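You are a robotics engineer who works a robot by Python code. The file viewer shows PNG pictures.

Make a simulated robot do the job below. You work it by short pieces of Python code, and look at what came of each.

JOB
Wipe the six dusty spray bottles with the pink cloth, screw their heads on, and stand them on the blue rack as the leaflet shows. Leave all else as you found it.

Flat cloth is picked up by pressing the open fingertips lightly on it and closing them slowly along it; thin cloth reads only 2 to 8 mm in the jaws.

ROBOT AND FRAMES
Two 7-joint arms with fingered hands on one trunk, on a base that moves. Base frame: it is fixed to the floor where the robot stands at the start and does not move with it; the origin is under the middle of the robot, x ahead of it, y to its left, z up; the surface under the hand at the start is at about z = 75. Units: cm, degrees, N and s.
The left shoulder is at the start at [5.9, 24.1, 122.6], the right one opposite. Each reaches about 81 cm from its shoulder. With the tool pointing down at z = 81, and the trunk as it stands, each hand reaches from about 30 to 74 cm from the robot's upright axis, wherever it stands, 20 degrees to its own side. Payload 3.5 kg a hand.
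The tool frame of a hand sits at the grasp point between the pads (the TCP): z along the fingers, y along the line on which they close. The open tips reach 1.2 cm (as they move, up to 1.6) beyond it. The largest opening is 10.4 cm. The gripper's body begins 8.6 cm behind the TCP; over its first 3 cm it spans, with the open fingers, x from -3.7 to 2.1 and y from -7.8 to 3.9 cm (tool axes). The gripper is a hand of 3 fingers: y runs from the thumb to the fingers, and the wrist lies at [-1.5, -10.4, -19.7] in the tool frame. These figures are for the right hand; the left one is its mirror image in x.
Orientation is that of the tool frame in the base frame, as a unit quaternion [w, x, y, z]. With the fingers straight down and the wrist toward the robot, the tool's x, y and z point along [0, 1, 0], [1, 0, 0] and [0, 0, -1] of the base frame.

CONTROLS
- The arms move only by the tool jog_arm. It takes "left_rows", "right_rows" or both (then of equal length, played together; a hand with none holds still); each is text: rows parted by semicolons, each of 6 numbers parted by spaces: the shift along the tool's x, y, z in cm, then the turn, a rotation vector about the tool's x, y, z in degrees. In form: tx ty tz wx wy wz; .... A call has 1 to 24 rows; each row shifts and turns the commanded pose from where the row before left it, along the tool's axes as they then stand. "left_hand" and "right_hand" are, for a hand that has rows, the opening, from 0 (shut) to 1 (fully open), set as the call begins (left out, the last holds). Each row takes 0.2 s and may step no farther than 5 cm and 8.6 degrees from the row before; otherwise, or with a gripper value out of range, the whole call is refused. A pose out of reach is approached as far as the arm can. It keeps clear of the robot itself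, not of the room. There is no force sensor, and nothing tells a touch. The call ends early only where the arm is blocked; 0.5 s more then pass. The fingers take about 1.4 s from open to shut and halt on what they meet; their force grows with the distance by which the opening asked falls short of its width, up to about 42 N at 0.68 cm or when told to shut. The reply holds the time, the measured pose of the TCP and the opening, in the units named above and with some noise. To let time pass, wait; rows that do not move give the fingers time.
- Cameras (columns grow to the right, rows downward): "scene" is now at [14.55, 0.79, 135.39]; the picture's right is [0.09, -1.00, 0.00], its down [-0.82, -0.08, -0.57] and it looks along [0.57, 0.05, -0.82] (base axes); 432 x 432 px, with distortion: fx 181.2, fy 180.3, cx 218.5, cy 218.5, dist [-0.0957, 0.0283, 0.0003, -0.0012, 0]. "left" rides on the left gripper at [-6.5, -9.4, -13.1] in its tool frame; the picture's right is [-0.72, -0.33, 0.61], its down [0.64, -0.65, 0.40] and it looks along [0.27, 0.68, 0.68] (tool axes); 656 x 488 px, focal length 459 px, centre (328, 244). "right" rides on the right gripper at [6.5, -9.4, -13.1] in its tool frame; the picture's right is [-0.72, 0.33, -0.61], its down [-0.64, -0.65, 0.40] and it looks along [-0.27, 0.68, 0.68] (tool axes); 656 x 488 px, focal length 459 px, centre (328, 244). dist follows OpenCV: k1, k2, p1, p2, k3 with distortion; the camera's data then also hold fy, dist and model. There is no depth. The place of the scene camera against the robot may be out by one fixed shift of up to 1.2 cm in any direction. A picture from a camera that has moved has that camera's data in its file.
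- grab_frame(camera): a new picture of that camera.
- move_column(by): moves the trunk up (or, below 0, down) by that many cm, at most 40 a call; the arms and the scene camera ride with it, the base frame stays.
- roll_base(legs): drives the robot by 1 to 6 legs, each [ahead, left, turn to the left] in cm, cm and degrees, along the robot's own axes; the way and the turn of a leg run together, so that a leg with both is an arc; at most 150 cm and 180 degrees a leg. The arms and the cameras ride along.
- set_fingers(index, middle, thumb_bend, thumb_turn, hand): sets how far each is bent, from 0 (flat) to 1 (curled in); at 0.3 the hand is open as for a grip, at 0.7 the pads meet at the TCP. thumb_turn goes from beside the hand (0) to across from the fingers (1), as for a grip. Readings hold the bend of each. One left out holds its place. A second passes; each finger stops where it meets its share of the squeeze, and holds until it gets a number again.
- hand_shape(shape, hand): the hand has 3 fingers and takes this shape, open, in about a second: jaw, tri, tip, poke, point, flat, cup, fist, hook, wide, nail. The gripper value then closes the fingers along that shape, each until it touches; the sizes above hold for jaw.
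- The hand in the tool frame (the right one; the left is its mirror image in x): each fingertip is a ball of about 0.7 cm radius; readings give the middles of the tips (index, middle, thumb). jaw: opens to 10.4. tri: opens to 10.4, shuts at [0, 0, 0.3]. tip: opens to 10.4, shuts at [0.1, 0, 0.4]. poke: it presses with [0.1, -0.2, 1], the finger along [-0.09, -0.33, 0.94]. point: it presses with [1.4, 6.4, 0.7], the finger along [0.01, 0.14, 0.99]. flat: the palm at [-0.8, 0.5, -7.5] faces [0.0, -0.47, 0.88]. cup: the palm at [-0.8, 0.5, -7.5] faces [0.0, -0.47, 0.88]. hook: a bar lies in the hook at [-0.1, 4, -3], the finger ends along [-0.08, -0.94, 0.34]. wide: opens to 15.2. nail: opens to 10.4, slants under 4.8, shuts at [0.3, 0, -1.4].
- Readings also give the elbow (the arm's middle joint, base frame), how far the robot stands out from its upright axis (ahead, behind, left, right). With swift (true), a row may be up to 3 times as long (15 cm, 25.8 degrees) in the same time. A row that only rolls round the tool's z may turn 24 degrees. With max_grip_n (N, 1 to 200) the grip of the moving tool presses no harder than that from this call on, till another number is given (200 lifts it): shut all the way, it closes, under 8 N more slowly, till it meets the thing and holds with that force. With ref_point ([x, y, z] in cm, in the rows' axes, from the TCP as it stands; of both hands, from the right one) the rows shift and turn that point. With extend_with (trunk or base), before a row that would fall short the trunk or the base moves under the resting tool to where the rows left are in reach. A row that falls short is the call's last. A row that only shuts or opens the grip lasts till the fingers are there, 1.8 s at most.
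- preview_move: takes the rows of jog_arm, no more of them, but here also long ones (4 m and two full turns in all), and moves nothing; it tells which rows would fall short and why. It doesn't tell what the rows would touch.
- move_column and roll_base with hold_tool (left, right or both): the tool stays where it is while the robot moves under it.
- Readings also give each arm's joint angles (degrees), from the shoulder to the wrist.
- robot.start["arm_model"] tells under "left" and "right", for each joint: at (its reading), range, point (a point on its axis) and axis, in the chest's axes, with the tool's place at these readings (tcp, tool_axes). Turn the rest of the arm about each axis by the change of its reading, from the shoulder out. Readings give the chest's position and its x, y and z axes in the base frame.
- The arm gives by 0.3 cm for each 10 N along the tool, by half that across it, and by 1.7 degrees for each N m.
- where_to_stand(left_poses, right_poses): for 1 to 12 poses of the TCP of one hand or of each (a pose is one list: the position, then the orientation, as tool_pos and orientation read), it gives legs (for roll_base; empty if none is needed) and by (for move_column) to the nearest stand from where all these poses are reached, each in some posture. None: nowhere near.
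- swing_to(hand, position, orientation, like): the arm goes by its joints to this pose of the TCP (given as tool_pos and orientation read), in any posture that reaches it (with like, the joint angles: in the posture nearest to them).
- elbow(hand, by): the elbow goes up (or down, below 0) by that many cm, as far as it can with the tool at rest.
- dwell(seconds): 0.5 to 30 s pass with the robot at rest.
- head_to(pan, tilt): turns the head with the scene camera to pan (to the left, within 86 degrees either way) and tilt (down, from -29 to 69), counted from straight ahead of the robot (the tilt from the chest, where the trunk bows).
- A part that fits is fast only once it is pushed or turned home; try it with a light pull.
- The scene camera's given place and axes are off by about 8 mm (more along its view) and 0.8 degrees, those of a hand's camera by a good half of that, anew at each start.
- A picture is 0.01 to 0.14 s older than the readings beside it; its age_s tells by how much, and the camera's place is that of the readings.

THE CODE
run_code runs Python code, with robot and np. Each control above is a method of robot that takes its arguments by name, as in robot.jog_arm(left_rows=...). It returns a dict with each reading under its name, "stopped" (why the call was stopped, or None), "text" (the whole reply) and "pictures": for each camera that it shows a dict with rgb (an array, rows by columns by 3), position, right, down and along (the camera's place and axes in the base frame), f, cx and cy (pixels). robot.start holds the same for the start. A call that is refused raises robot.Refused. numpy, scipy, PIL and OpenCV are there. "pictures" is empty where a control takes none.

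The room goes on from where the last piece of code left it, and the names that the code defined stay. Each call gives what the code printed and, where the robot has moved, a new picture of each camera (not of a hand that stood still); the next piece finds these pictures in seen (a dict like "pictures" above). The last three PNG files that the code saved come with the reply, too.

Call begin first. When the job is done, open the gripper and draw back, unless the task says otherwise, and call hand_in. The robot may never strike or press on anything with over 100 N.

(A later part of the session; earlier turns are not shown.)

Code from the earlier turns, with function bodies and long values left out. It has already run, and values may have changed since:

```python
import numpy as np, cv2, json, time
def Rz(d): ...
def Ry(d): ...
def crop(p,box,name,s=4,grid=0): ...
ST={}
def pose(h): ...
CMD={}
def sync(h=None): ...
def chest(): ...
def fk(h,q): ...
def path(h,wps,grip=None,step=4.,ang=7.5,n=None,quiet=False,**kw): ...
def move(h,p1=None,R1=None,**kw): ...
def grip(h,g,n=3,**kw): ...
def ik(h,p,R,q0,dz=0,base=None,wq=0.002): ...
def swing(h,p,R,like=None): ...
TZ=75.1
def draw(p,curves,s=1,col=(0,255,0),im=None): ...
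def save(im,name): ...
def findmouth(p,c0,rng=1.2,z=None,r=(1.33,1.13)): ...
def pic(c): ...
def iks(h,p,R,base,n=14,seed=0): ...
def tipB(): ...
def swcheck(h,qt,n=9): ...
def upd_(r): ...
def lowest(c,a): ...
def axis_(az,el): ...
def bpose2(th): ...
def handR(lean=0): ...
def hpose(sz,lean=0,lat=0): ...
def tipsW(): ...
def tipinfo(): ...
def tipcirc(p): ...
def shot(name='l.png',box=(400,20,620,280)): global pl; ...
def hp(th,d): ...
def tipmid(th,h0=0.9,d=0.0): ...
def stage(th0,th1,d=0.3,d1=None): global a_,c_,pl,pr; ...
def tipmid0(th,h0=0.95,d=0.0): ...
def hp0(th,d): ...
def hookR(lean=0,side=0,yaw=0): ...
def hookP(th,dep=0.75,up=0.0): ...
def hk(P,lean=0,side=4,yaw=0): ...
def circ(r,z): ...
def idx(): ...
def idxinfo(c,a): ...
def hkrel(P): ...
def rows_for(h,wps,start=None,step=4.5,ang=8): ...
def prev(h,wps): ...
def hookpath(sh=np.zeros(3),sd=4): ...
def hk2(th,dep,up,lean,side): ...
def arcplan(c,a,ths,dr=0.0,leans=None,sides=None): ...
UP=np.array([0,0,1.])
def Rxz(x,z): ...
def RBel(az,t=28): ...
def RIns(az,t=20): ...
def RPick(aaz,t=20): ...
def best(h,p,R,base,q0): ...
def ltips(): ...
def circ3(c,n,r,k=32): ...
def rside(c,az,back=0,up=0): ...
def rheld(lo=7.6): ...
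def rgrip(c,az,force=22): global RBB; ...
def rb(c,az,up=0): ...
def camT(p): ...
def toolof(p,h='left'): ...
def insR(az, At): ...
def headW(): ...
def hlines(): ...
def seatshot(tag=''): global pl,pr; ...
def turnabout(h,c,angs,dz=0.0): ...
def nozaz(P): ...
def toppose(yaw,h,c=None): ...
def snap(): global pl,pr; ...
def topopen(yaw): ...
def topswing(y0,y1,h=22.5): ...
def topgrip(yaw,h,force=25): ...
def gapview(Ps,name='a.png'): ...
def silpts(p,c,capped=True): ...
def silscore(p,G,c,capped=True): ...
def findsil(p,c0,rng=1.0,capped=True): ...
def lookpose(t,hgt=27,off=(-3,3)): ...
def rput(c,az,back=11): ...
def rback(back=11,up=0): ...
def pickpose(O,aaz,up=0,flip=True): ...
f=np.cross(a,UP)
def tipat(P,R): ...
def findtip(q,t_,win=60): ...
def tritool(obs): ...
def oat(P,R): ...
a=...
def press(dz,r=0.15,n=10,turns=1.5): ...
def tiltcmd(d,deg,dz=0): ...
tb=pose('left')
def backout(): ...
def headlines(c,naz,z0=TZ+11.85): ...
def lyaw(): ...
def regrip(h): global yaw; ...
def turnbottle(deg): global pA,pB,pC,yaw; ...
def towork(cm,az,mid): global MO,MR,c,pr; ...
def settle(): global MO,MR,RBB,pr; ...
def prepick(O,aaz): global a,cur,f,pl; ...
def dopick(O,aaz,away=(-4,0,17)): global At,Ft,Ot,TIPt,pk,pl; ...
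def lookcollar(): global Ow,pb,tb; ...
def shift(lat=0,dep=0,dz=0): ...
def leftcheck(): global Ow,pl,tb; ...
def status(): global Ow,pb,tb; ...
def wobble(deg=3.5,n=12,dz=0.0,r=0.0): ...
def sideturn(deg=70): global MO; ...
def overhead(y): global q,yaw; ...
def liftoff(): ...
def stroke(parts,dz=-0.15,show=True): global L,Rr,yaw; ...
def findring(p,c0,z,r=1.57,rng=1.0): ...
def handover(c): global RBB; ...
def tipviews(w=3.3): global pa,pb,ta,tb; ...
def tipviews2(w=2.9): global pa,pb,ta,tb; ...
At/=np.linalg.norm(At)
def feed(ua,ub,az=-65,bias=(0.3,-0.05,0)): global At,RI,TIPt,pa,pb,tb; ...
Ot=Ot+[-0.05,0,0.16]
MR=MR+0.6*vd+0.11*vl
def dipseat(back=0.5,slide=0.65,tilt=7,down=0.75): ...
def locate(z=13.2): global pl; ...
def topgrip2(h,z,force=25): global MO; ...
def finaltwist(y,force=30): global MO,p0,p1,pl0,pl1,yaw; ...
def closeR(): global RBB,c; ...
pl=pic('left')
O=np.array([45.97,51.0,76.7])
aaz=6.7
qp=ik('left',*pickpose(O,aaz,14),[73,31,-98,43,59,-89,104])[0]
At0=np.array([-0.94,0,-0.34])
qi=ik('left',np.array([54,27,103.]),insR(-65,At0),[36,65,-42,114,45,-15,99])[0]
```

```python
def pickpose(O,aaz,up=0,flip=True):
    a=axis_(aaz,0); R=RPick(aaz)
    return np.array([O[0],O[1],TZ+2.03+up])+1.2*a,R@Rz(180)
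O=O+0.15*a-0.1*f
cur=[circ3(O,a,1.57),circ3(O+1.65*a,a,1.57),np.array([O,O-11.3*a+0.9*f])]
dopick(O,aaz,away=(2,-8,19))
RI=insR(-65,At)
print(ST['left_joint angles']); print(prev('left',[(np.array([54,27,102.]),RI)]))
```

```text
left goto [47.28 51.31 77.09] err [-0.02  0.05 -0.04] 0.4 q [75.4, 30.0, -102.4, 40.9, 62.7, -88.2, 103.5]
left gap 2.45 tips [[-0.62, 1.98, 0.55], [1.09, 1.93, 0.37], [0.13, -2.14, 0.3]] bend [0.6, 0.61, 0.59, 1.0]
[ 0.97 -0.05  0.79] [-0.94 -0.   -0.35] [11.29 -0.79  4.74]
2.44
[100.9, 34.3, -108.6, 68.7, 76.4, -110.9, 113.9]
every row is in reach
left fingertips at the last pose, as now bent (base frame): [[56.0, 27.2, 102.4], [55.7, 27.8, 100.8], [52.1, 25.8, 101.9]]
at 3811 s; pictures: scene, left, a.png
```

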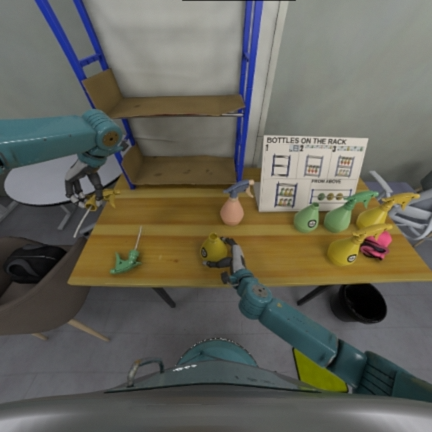

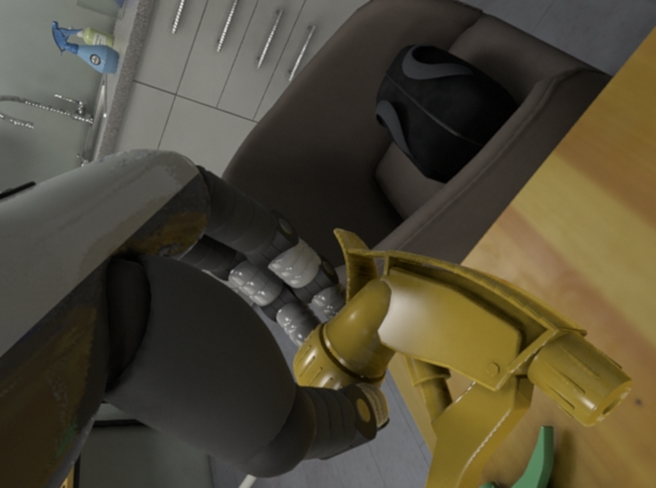

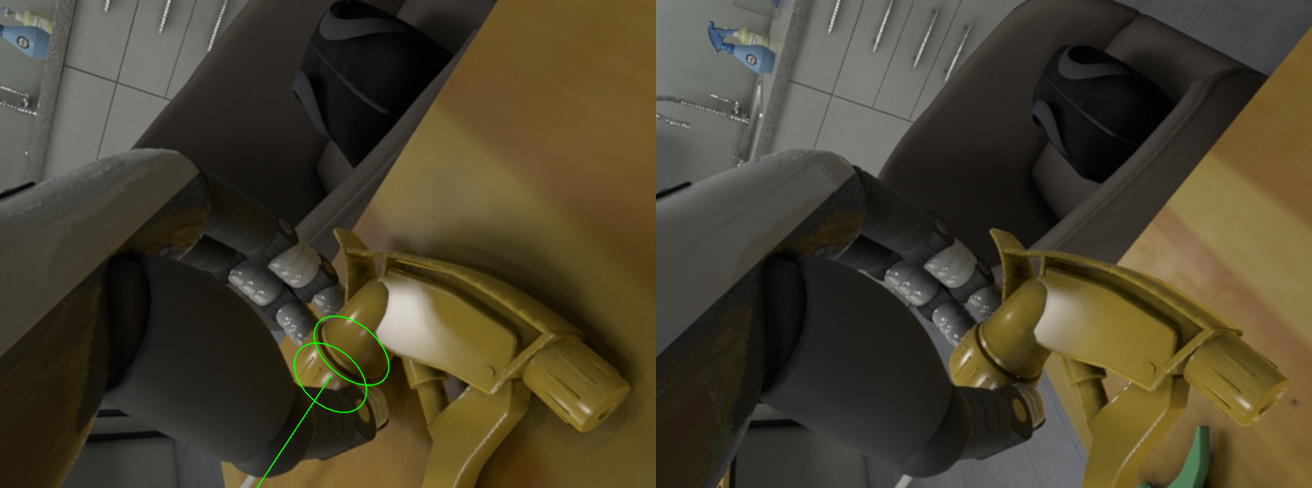

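```python
move('left',np.array([54,27,102.]),RI,step=3,ang=6,quiet=True); print(ST['left_joint angles'],ST['left_finger_gap'])
def mouthfit(p,c0):
    best=(-1,None)
    for z in (87.8,87.9,88.0,88.1,88.2):
        cm,s=findmouth(p,[c0[0],c0[1],z-12.9],1.0); print(z,cm,round(float(s),2))
grip('right',1.0,n=4); sync('right'); grip('right',0.0,n=5,max_grip_n=22); rheld()
pr=pic('right'); cm,s=findmouth(pr,[MR[0],MR[1],TZ]); print(cm,s,pose('right')[0])
MR=np.array([cm[0],cm[1],88.0])
save(np.array(draw(pr,[circ3(MR,UP,1.33)],s=5))[0:1000,300:1500],'a.png')
```

```text
[66.6, 71.4, -79.3, 114.5, 2.1, -10.8, 151.3] 2.43
right gap 10.34 tips [[0.5, 5.79, 0.28], [-1.04, 5.91, 0.4], [-0.07, -5.98, 0.28]] bend [0.3, 0.3, 0.3, 0.97]
right gap 8.06 tips [[0.55, 4.94, 0.41], [-1.1, 4.71, 0.38], [-0.02, -4.77, 0.31]] bend [0.38, 0.4, 0.41, 0.99]
[47.8   6.72 75.1 ] 15.944604528946911 [47.52  7.   78.76]
at 3820 s; pictures: scene, left, a.png
```

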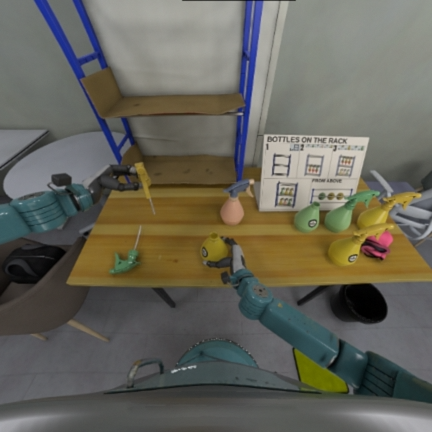

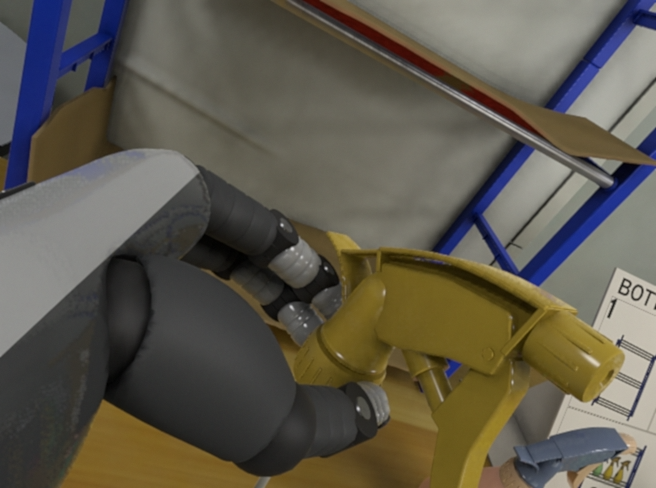

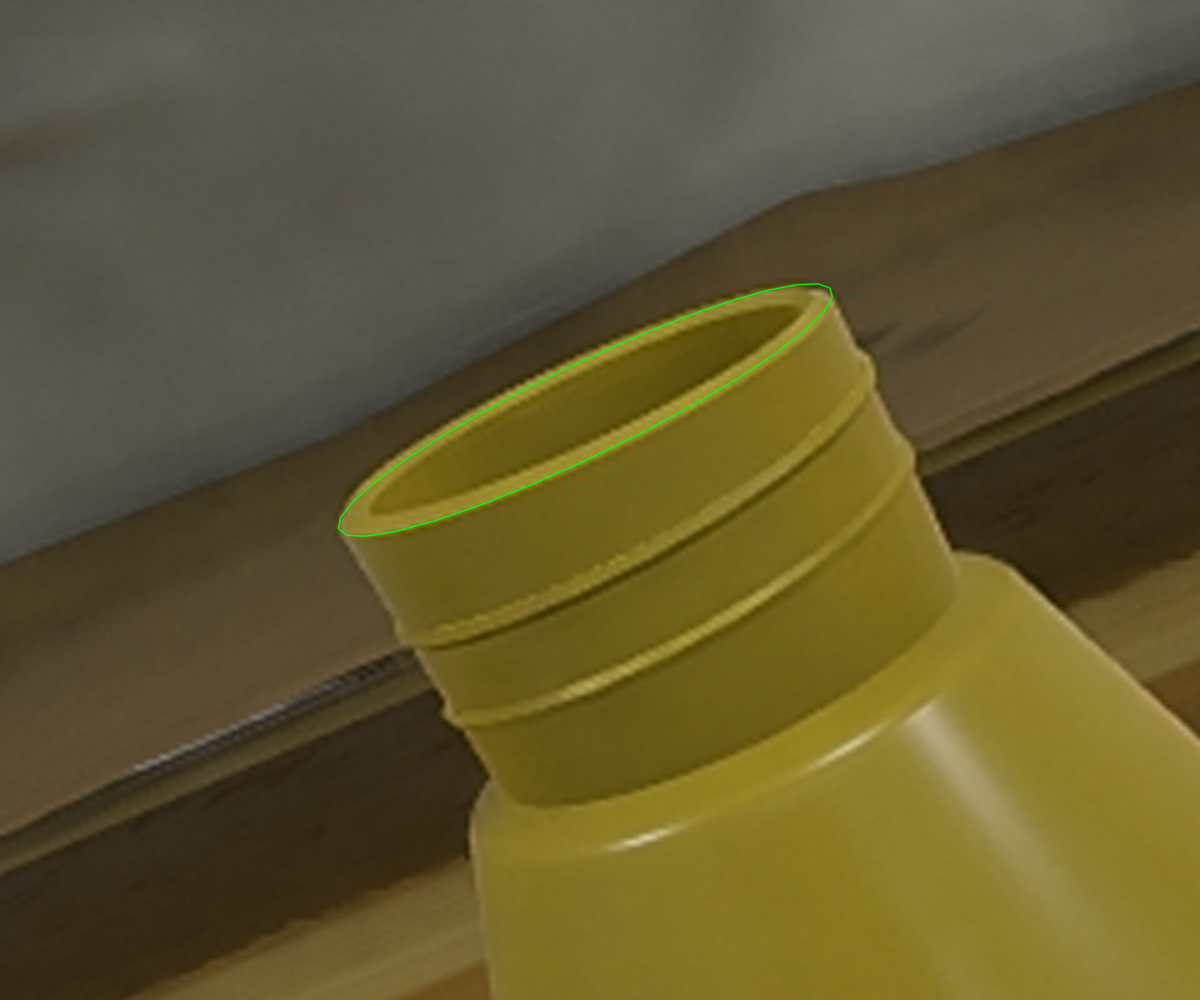

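```python
MO=MR+[-0.3,0.05,0]
r=upd_(robot.elbow(hand='left',by=-7)); print(ST['left_joint angles']); sync('left')
tipviews(3.2); print(ST['left_joint angles'])
```

```text
[34.0, 63.7, -39.0, 114.2, 48.6, -18.1, 94.3]
305.9612908638056 43.582950689188976
64.31782955008651 139.4183527689978
[22.6, 22.1, -42.4, 127.9, 1.7, -52.6, 103.8]
at 3826 s; pictures: scene, left, a.png, b.png
```

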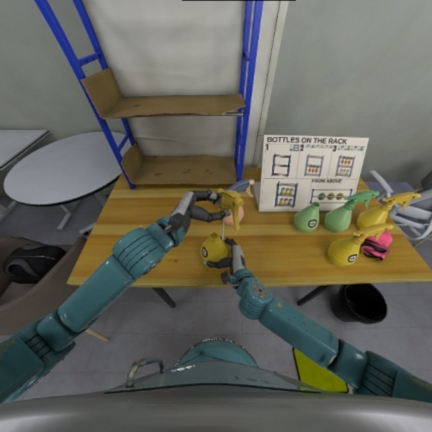

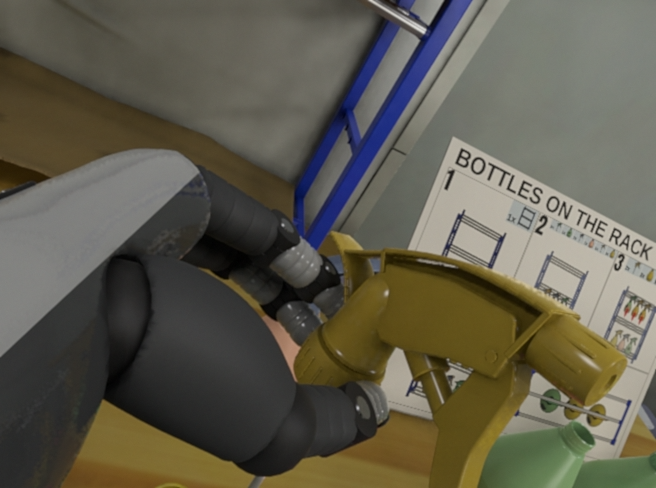

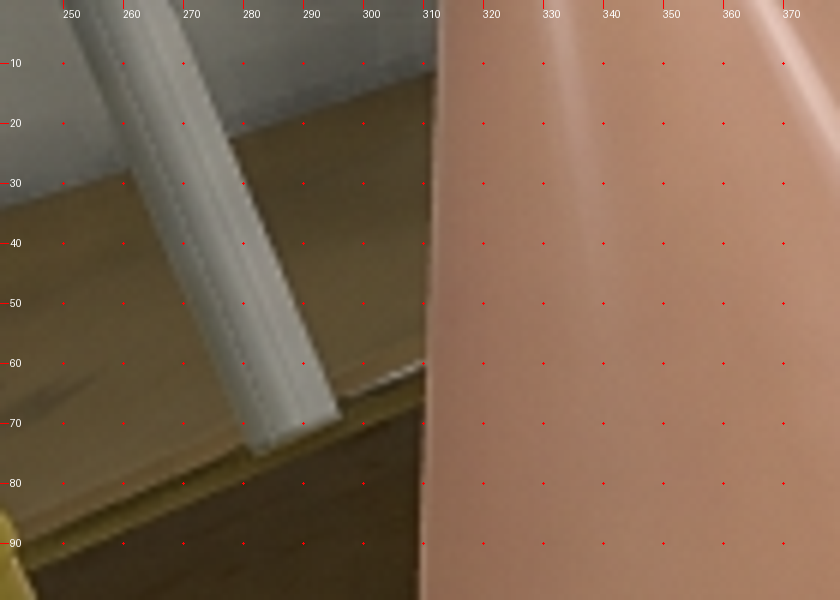

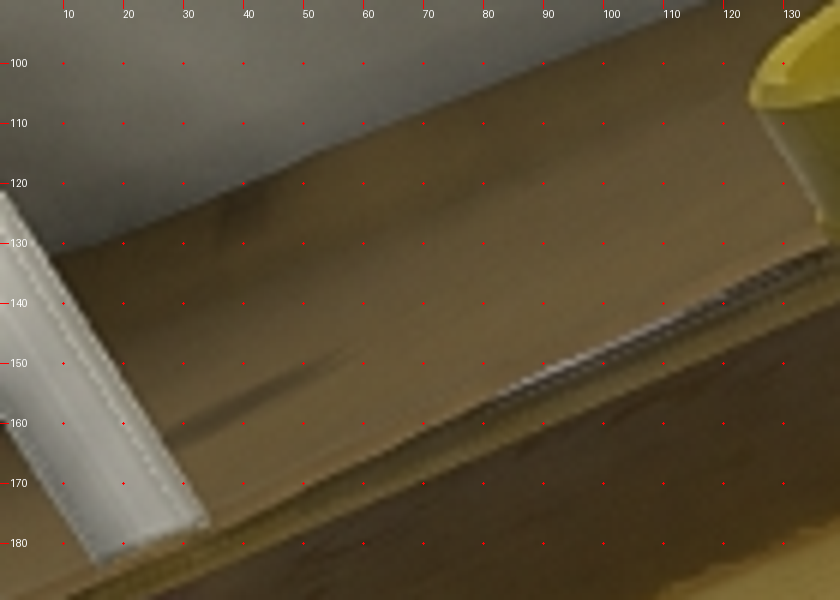

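```python
feed((289,72),(25,180)); leftcheck()
```

```text
[11.83 -1.83  3.86] [0.02, 0.02] [-1.37  0.48 -0.19]
tilt 9.134945392779697
left goto [ 47.85   7.58 100.91] err [ 0.01 -0.06 -0.14] 0.3 q [16.3, 30.4, -38.0, 129.5, 1.3, -35.3, 104.4]
left goto [47.31  7.1  89.97] err [ 0.09 -0.13  0.03] 0.4 q [5.1, 24.0, -36.2, 112.0, -7.8, -13.6, 102.1]
[47.59  6.64 88.84]
[47.59  6.64 88.84]
at 3836 s; pictures: scene, left, a.png, b.png
```

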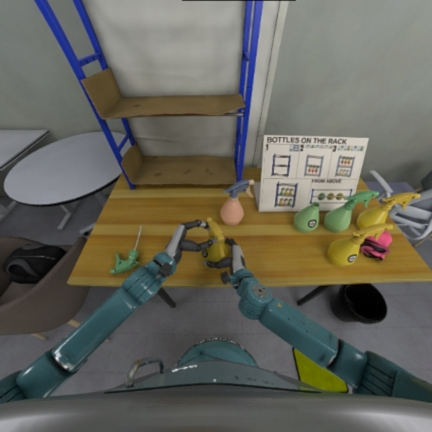

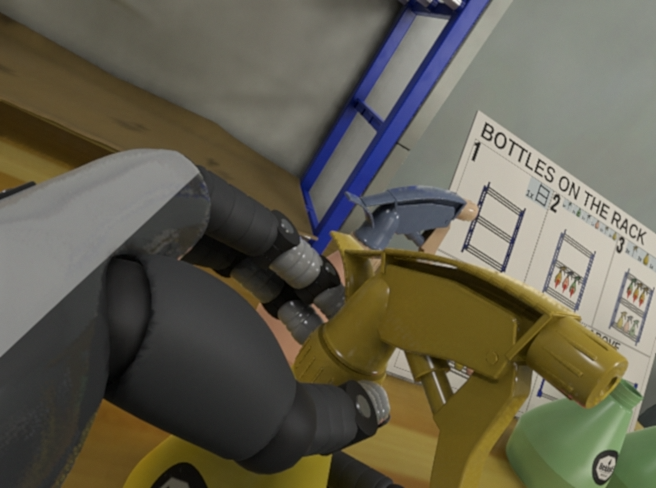

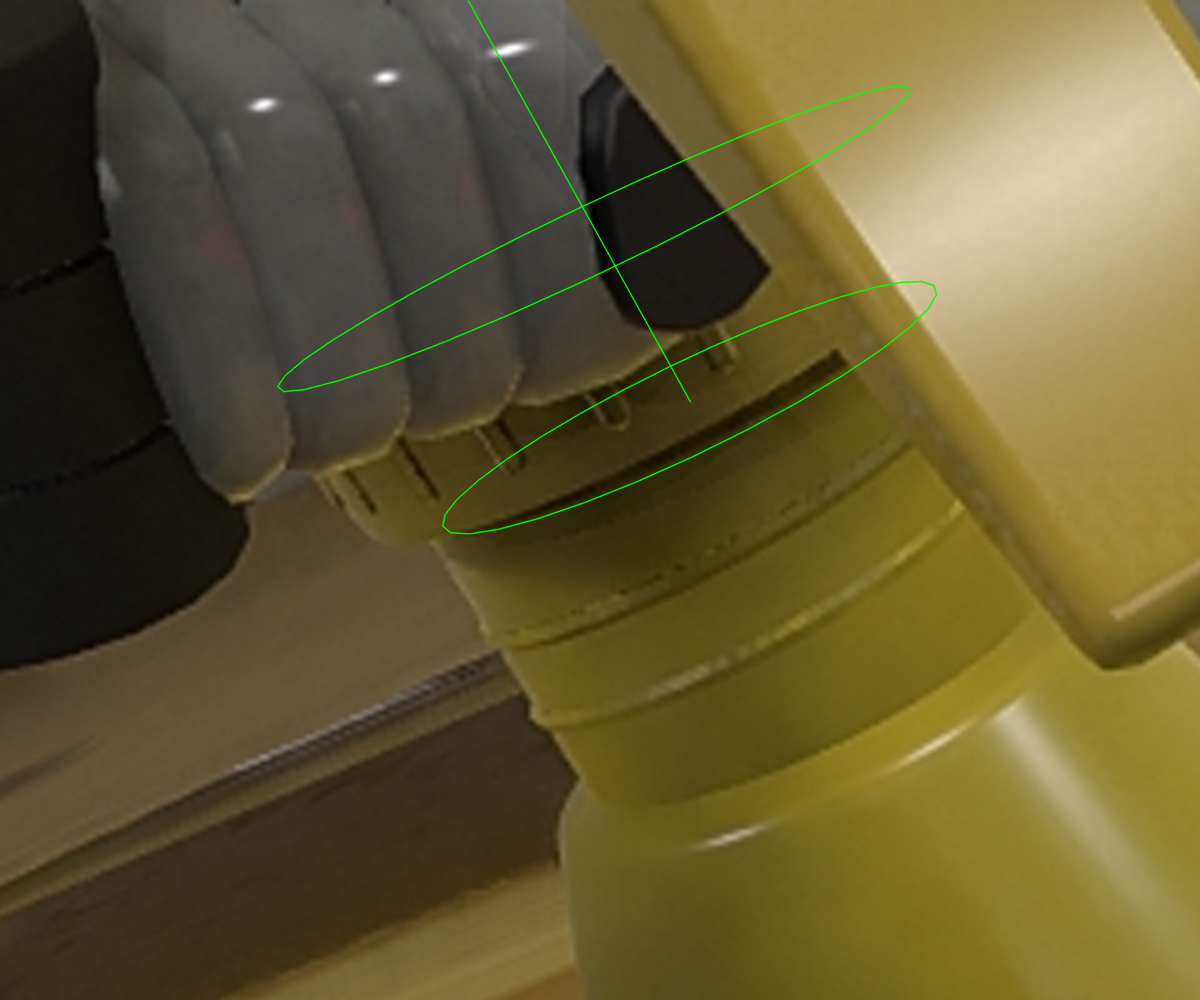

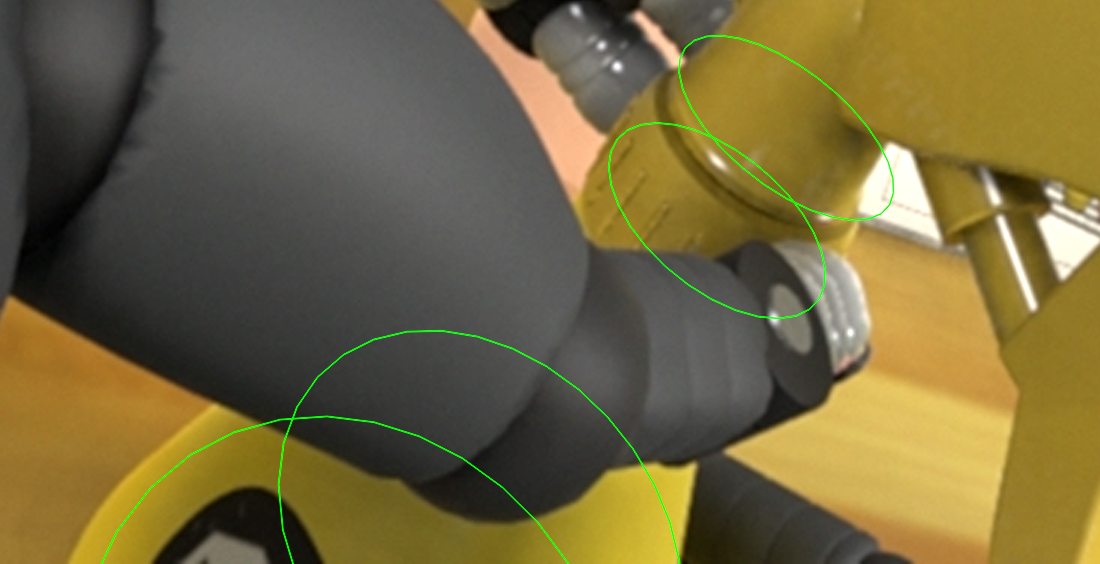

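```python
Ot=Ot-0.7*At
shift(dz=0.3); sync('left'); status()
pb=pic('right'); crop(pb,(90,20,290,180),'b.png',5,10)
dipseat(0.4,0.7,7,0.8)
pb=pic('right'); crop(pb,(90,20,290,220),'a.png',5,10)
```

```text
O [47.55  6.67 88.48] lag [0. 0. 0.] 2.3
O [47.34  6.68 88.49] lag [ 0.15  0.18 -0.09] 2.3
O [47.05  6.6  87.75] lag [-0.14  0.1   0.07] 2.33
O [47.75  6.86 87.81] lag [-0.08  0.08  0.13] 2.39
O [47.66  6.76 87.67] lag [-0.04  0.04  0.14] 2.38
at 3842 s; pictures: scene, left, b.png, a.png
```

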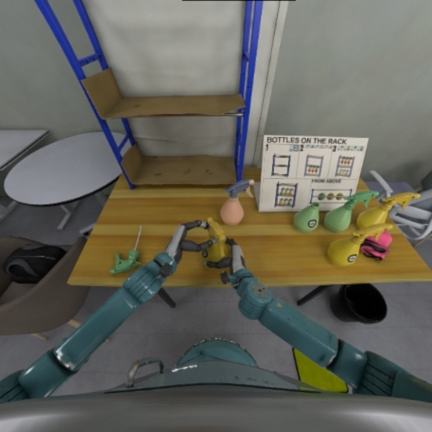

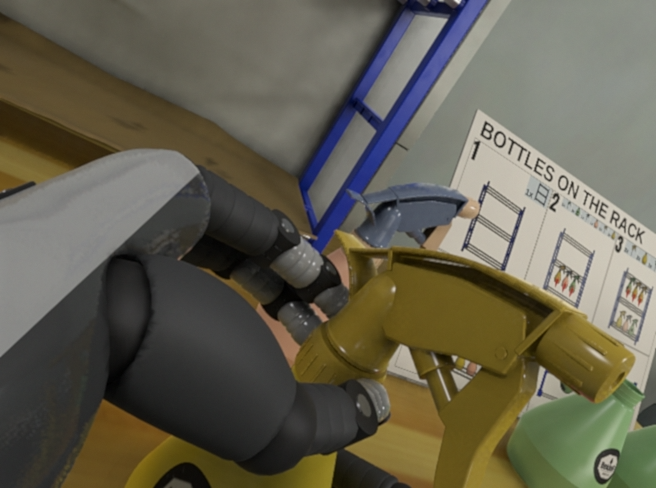

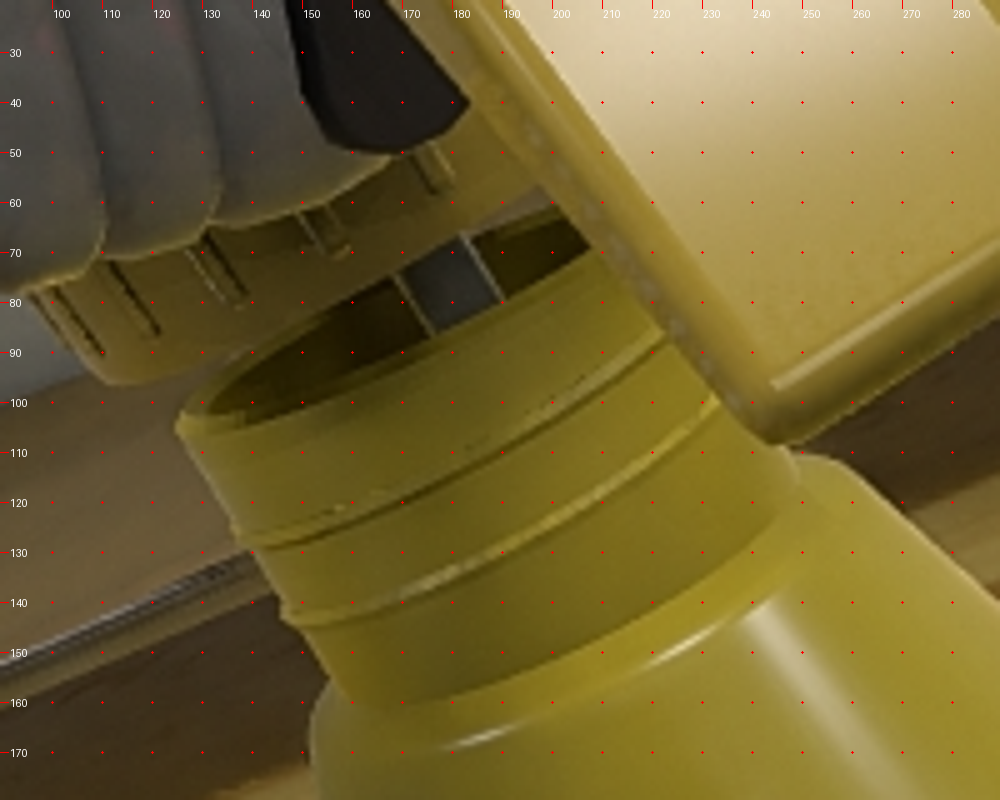

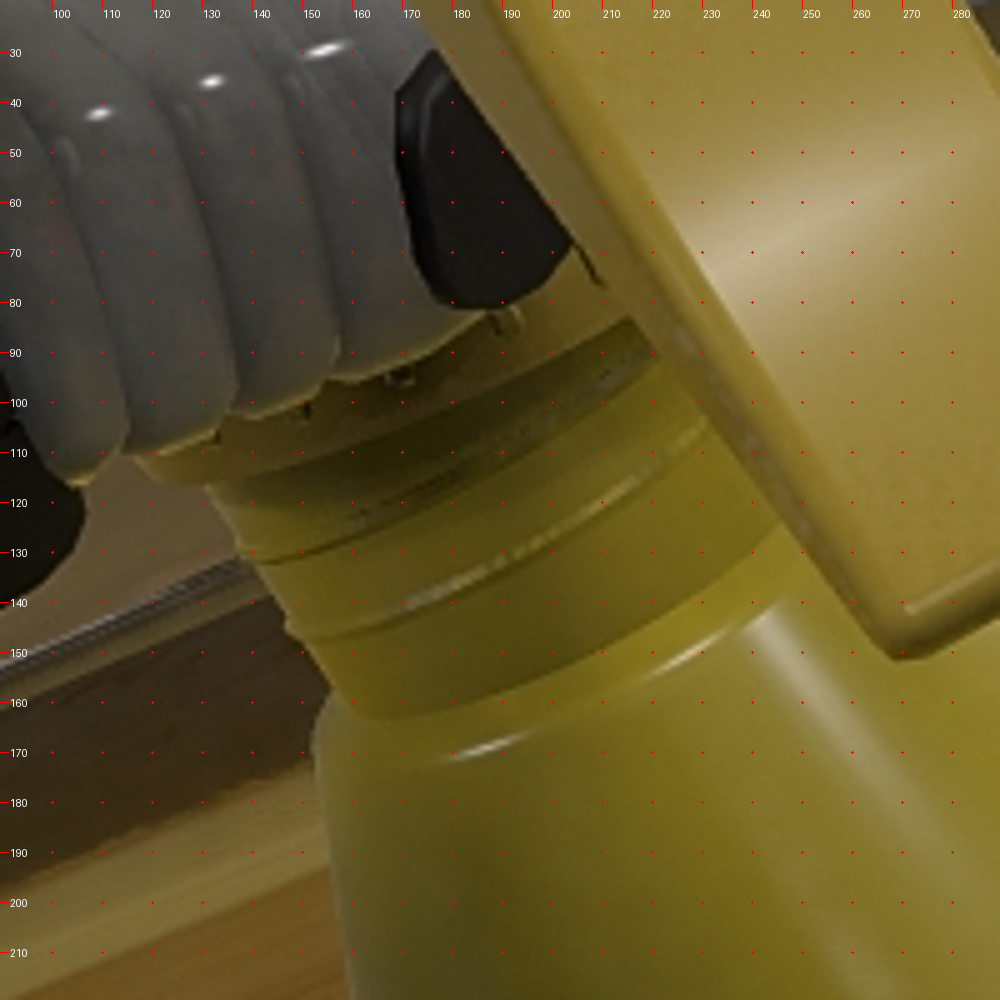

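```python
press(0.4,0.15,n=10,turns=2); status()
if tb[0][2]-CMD['left'][0][2]>0.2:
    wobble(4); status()
pb=pic('right'); crop(pb,(90,20,290,220),'a.png',5,10)
```

```text
O [47.88  6.68 87.73] lag [ 0.16 -0.04  0.6 ] 2.39
0 [47.72  6.74 87.7 ]
3 [47.74  6.82 87.63]
6 [47.87  6.85 87.49]
9 [47.69  6.89 86.99]
12 [47.72  6.88 87.1 ]
O [47.72  6.93 87.  ] lag [ 0.03  0.21 -0.13] 2.29
at 3850 s; pictures: scene, left, a.png
```

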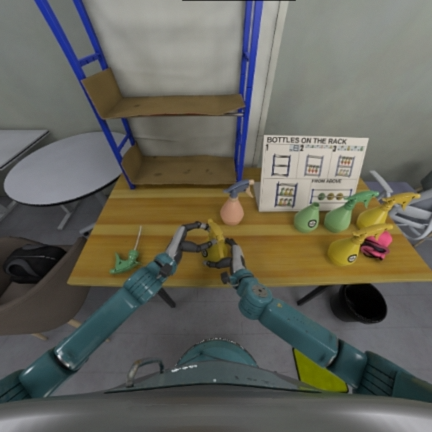

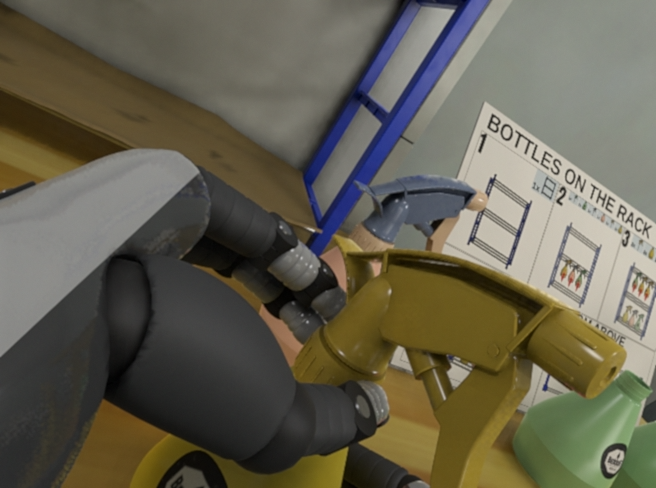

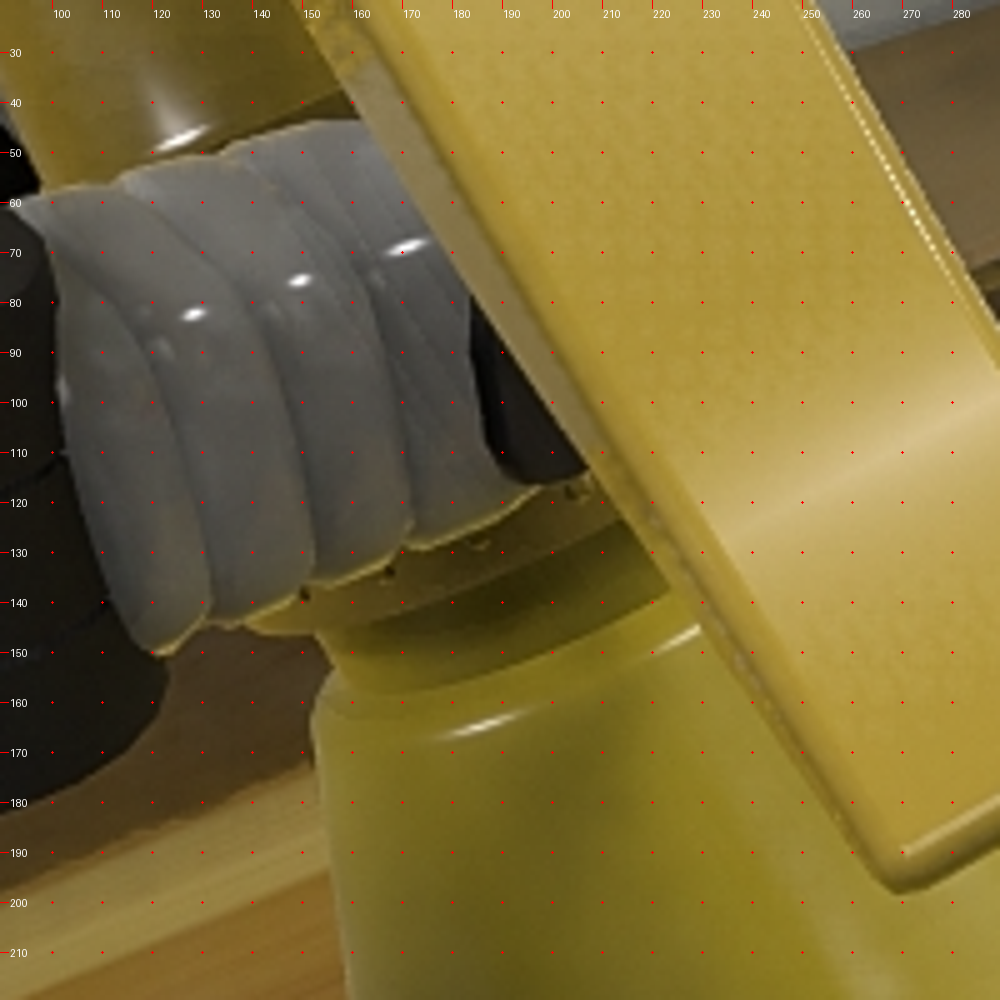

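```python
sync('left'); press(0.4,0.05,n=6,turns=1); status()
pb=pic('right'); crop(pb,(60,0,340,240),'b.png',3,10)
sideturn()
```

```text
O [47.8   6.94 86.99] lag [0.07 0.01 0.4 ] 2.33
O [47.9   6.81 86.85] lag [ 0.09 -0.14  0.09] 2.32
at 3855 s; pictures: scene, left, b.png, a.png
```

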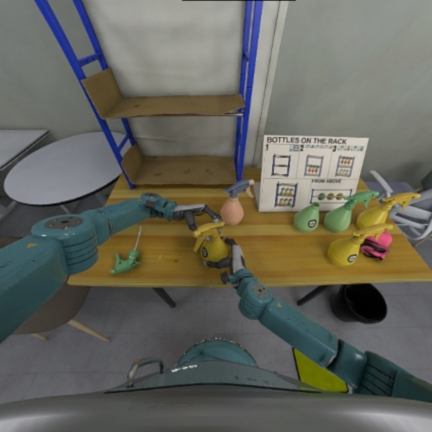

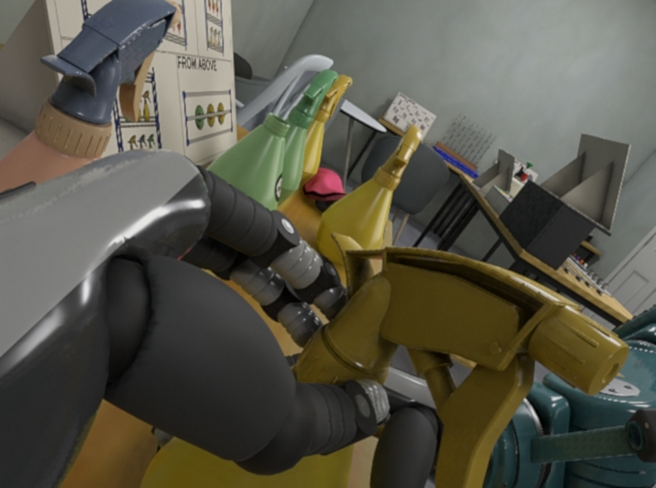

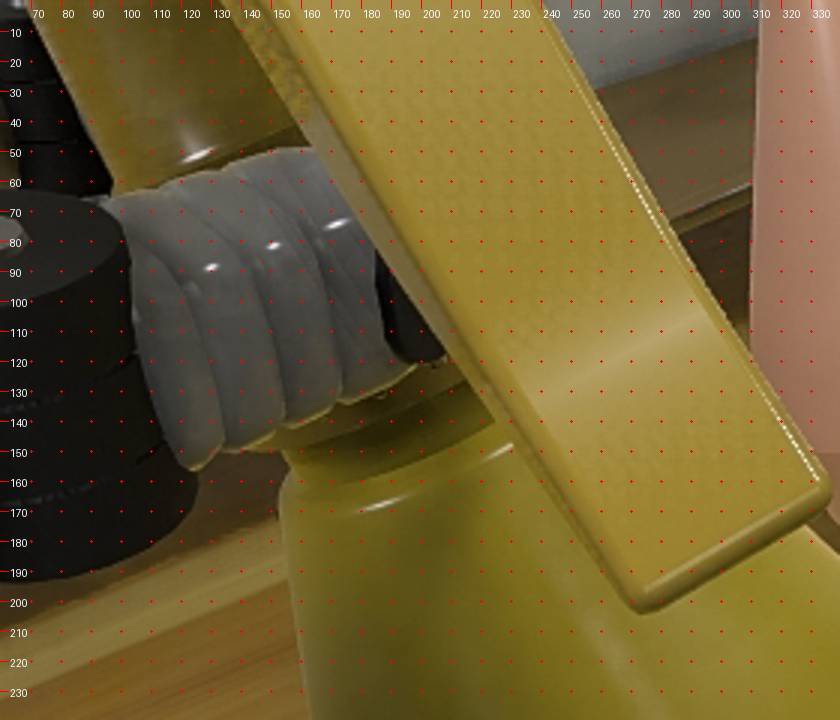

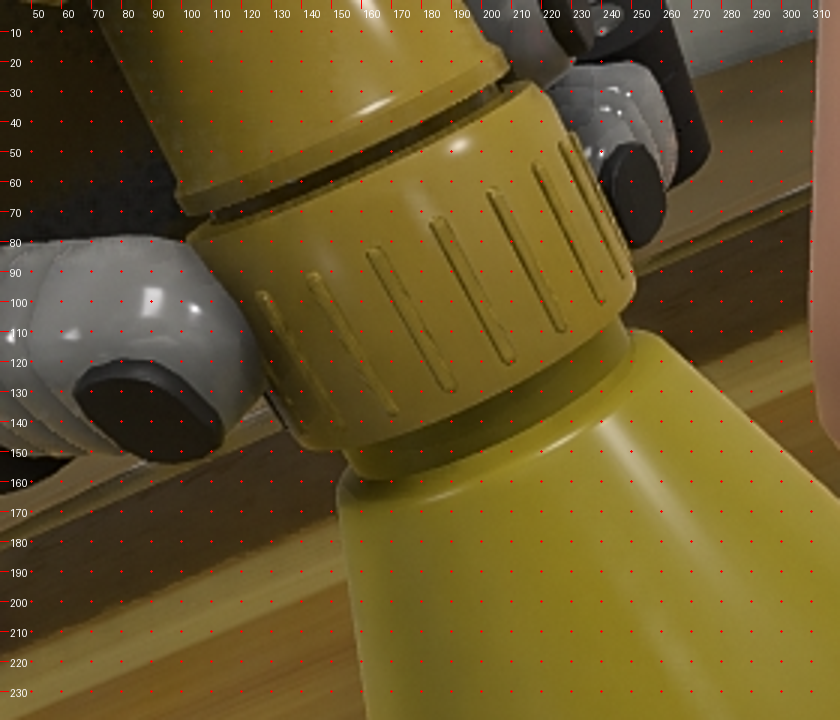

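```python
backout()
MO=np.array([47.6,6.85,88.0])
overhead(45)
pl=pic('left'); save(np.array(draw(pl,headlines(MO,135),s=1.5)),'b.png')
topgrip2(13.1,13.55)
stroke([50,50,50,50])
```

```text
left gap 5.07 tips [[-0.61, 3.25, 0.43], [1.19, 3.35, 0.43], [0.0, -3.44, 0.3]] bend [0.5, 0.51, 0.51, 1.0]
Traceback (most recent call last):
  File "code457", line 1, in <module>
    backout()
    ~~~~~~~^^
  File "code378", line 3, in backout
    p,R=CMD['left']; move('left',p-R[:,2]*7,R,step=2,quiet=True)
                     ~~~~^^^^^^^^^^^^^^^^^^^^^^^^^^^^^^^^^^^^^^^
Short: chunk 0: left hand would fall short: row 2, 3, 4 (row 2: the arm is stretched; short by 1.7 cm and 0.0 degrees; the last pose is in reach with the trunk moved by -10.0 cm; with extend_with the robot looks for a place from which the rows are in reach)
left fingertips at the last pose, as now bent (base frame): [[54.8, 9.4, 91.2], [55.2, 9.5, 89.6], [50.4, 14.3, 89.9]]
at 3857 s; pictures: scene, left
```

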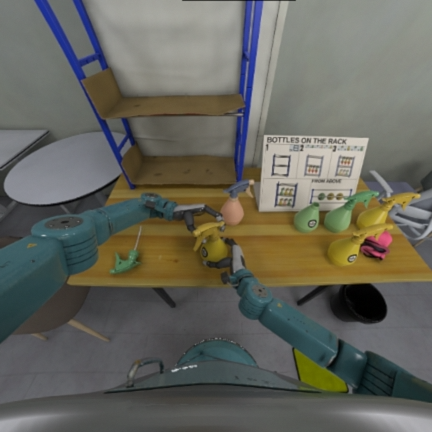

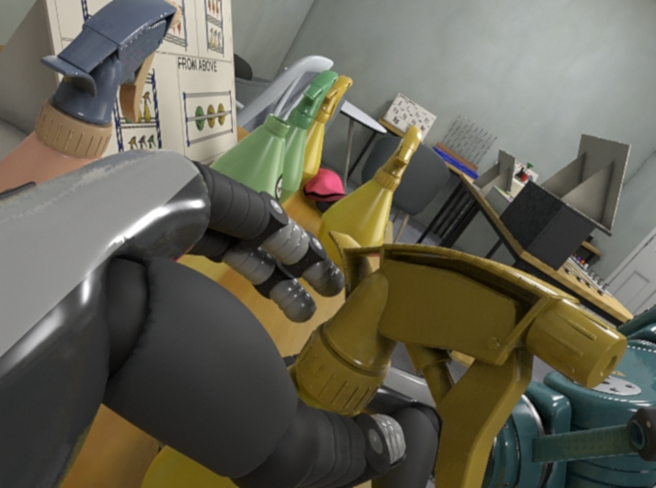

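```python
p,R=CMD['left']; 
R2=[R@Ry(s*16) for s in (1,-1)]; R2=min(R2,key=lambda r:r[2,2]); print(R[:,2],R2[:,2])
w=[(p,R2),(p-R2[:,2]*5.5,R2),(p-R2[:,2]*5.5+[-3,8,16],R2)]
print(prev('left',w))
```

```text
[-0.69 -0.69 -0.24] [-0.59 -0.64 -0.5 ]
every row is in reach
left fingertips at the last pose, as now bent (base frame): [[50.3, 16.0, 108.1], [51.0, 16.4, 106.6], [46.0, 21.0, 106.9]]
at 3857 s; pictures: scene
```

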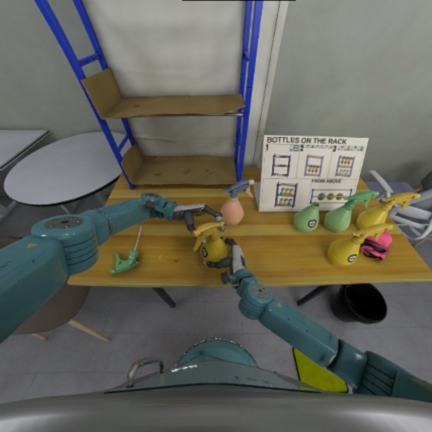

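```python
path('left',w,step=2,ang=5,quiet=True)
MO=np.array([47.6,6.85,88.0])
q=ik('left',*toppose(45,30),[113,8,-97,110,72,-92,125])[0]; print(ST['left_joint angles'],q); swcheck('left',q)
```

```text
[96.1, 43.8, -99.7, 72.4, -14.2, 70.1, 151.1] [ 123.74    1.74 -107.82  100.78   86.14  -94.54  132.18]
0.0 [ 48.  13. 107.] | 0.12 [ 53.   4. 113.] | 0.25 [ 57.  -2. 117.] | 0.38 [ 60.  -6. 119.] | 0.5 [ 62.  -9. 119.] | 0.62 [ 61. -10. 115.] | 0.75 [ 58.  -9. 110.] | 0.88 [ 52.  -5. 106.] | 1.0 [ 46.   1. 105.] |
at 3861 s; pictures: scene, left
```

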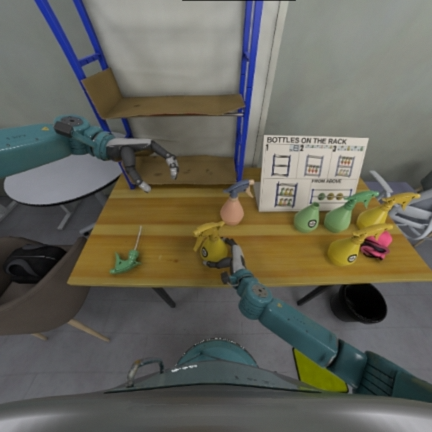

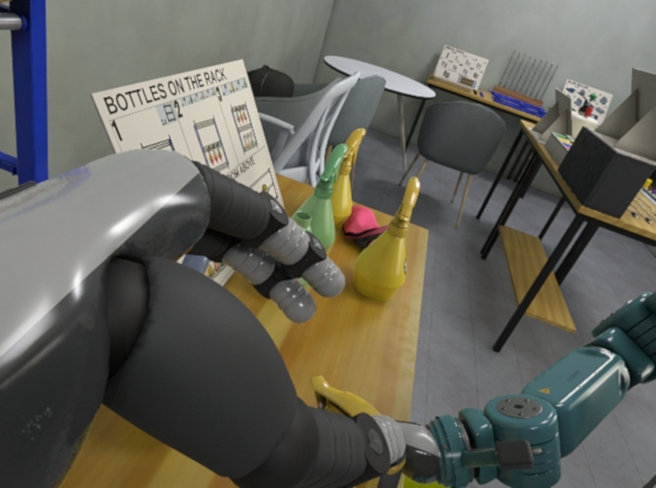

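```python
overhead(45)
pl=pic('left'); save(np.array(draw(pl,headlines(MO,135),s=1.5)),'b.png')
topgrip2(13.1,13.55)
stroke([50,50,50,50])
```

```text
0.0 [ 48.  13. 107.] | 0.12 [ 53.   4. 113.] | 0.25 [ 57.  -2. 117.] | 0.38 [ 60.  -6. 119.] | 0.5 [ 62.  -9. 119.] | 0.62 [ 61. -10. 115.] | 0.75 [ 58.  -9. 110.] | 0.88 [ 52.  -5. 106.] | 1.0 [ 46.   1. 105.] | 
left swung to [ 47.85   6.64 105.05] (array([ 0.11, -0.07, -0.05]), np.float64(0.2653695027268739)) [122.7, 2.2, -106.5, 100.8, 84.9, -95.9, 131.9]
left goto [47.72  6.8  88.18] err [-0.02  0.09 -0.02] 0.2 q [98.9, -1.2, -115.9, 96.0, 63.6, -91.8, 140.3]
collar [47.98  6.95 88.65] 17.6 [-0.08  0.29 -0.47]
left gap 2.22 tips [[-0.69, 1.77, 0.38], [1.21, 2.13, 0.4], [0.03, -1.84, 0.33]] bend [0.62, 0.6, 0.61, 1.0]
[48.04  6.61 88.17] -4.9 2.22 7.8 [100.6, 14.4, -117.9, 111.2, 42.1, -67.2, 102.9]
[47.85  6.76 88.24] -54.7 2.23 7.81 [112.2, 17.9, -132.9, 105.2, 58.3, -18.1, 50.2]
[47.96  6.79 88.29] -104.6 2.22 7.59 [90.3, 20.1, -103.6, 79.2, 121.8, -53.7, -67.7]
[48.14  7.04 88.2 ] -154.6 2.22 7.59 [87.0, -0.8, -99.7, 45.7, 122.6, -93.0, -117.7]
at 3881 s; pictures: scene, left, b.png, a.png
```

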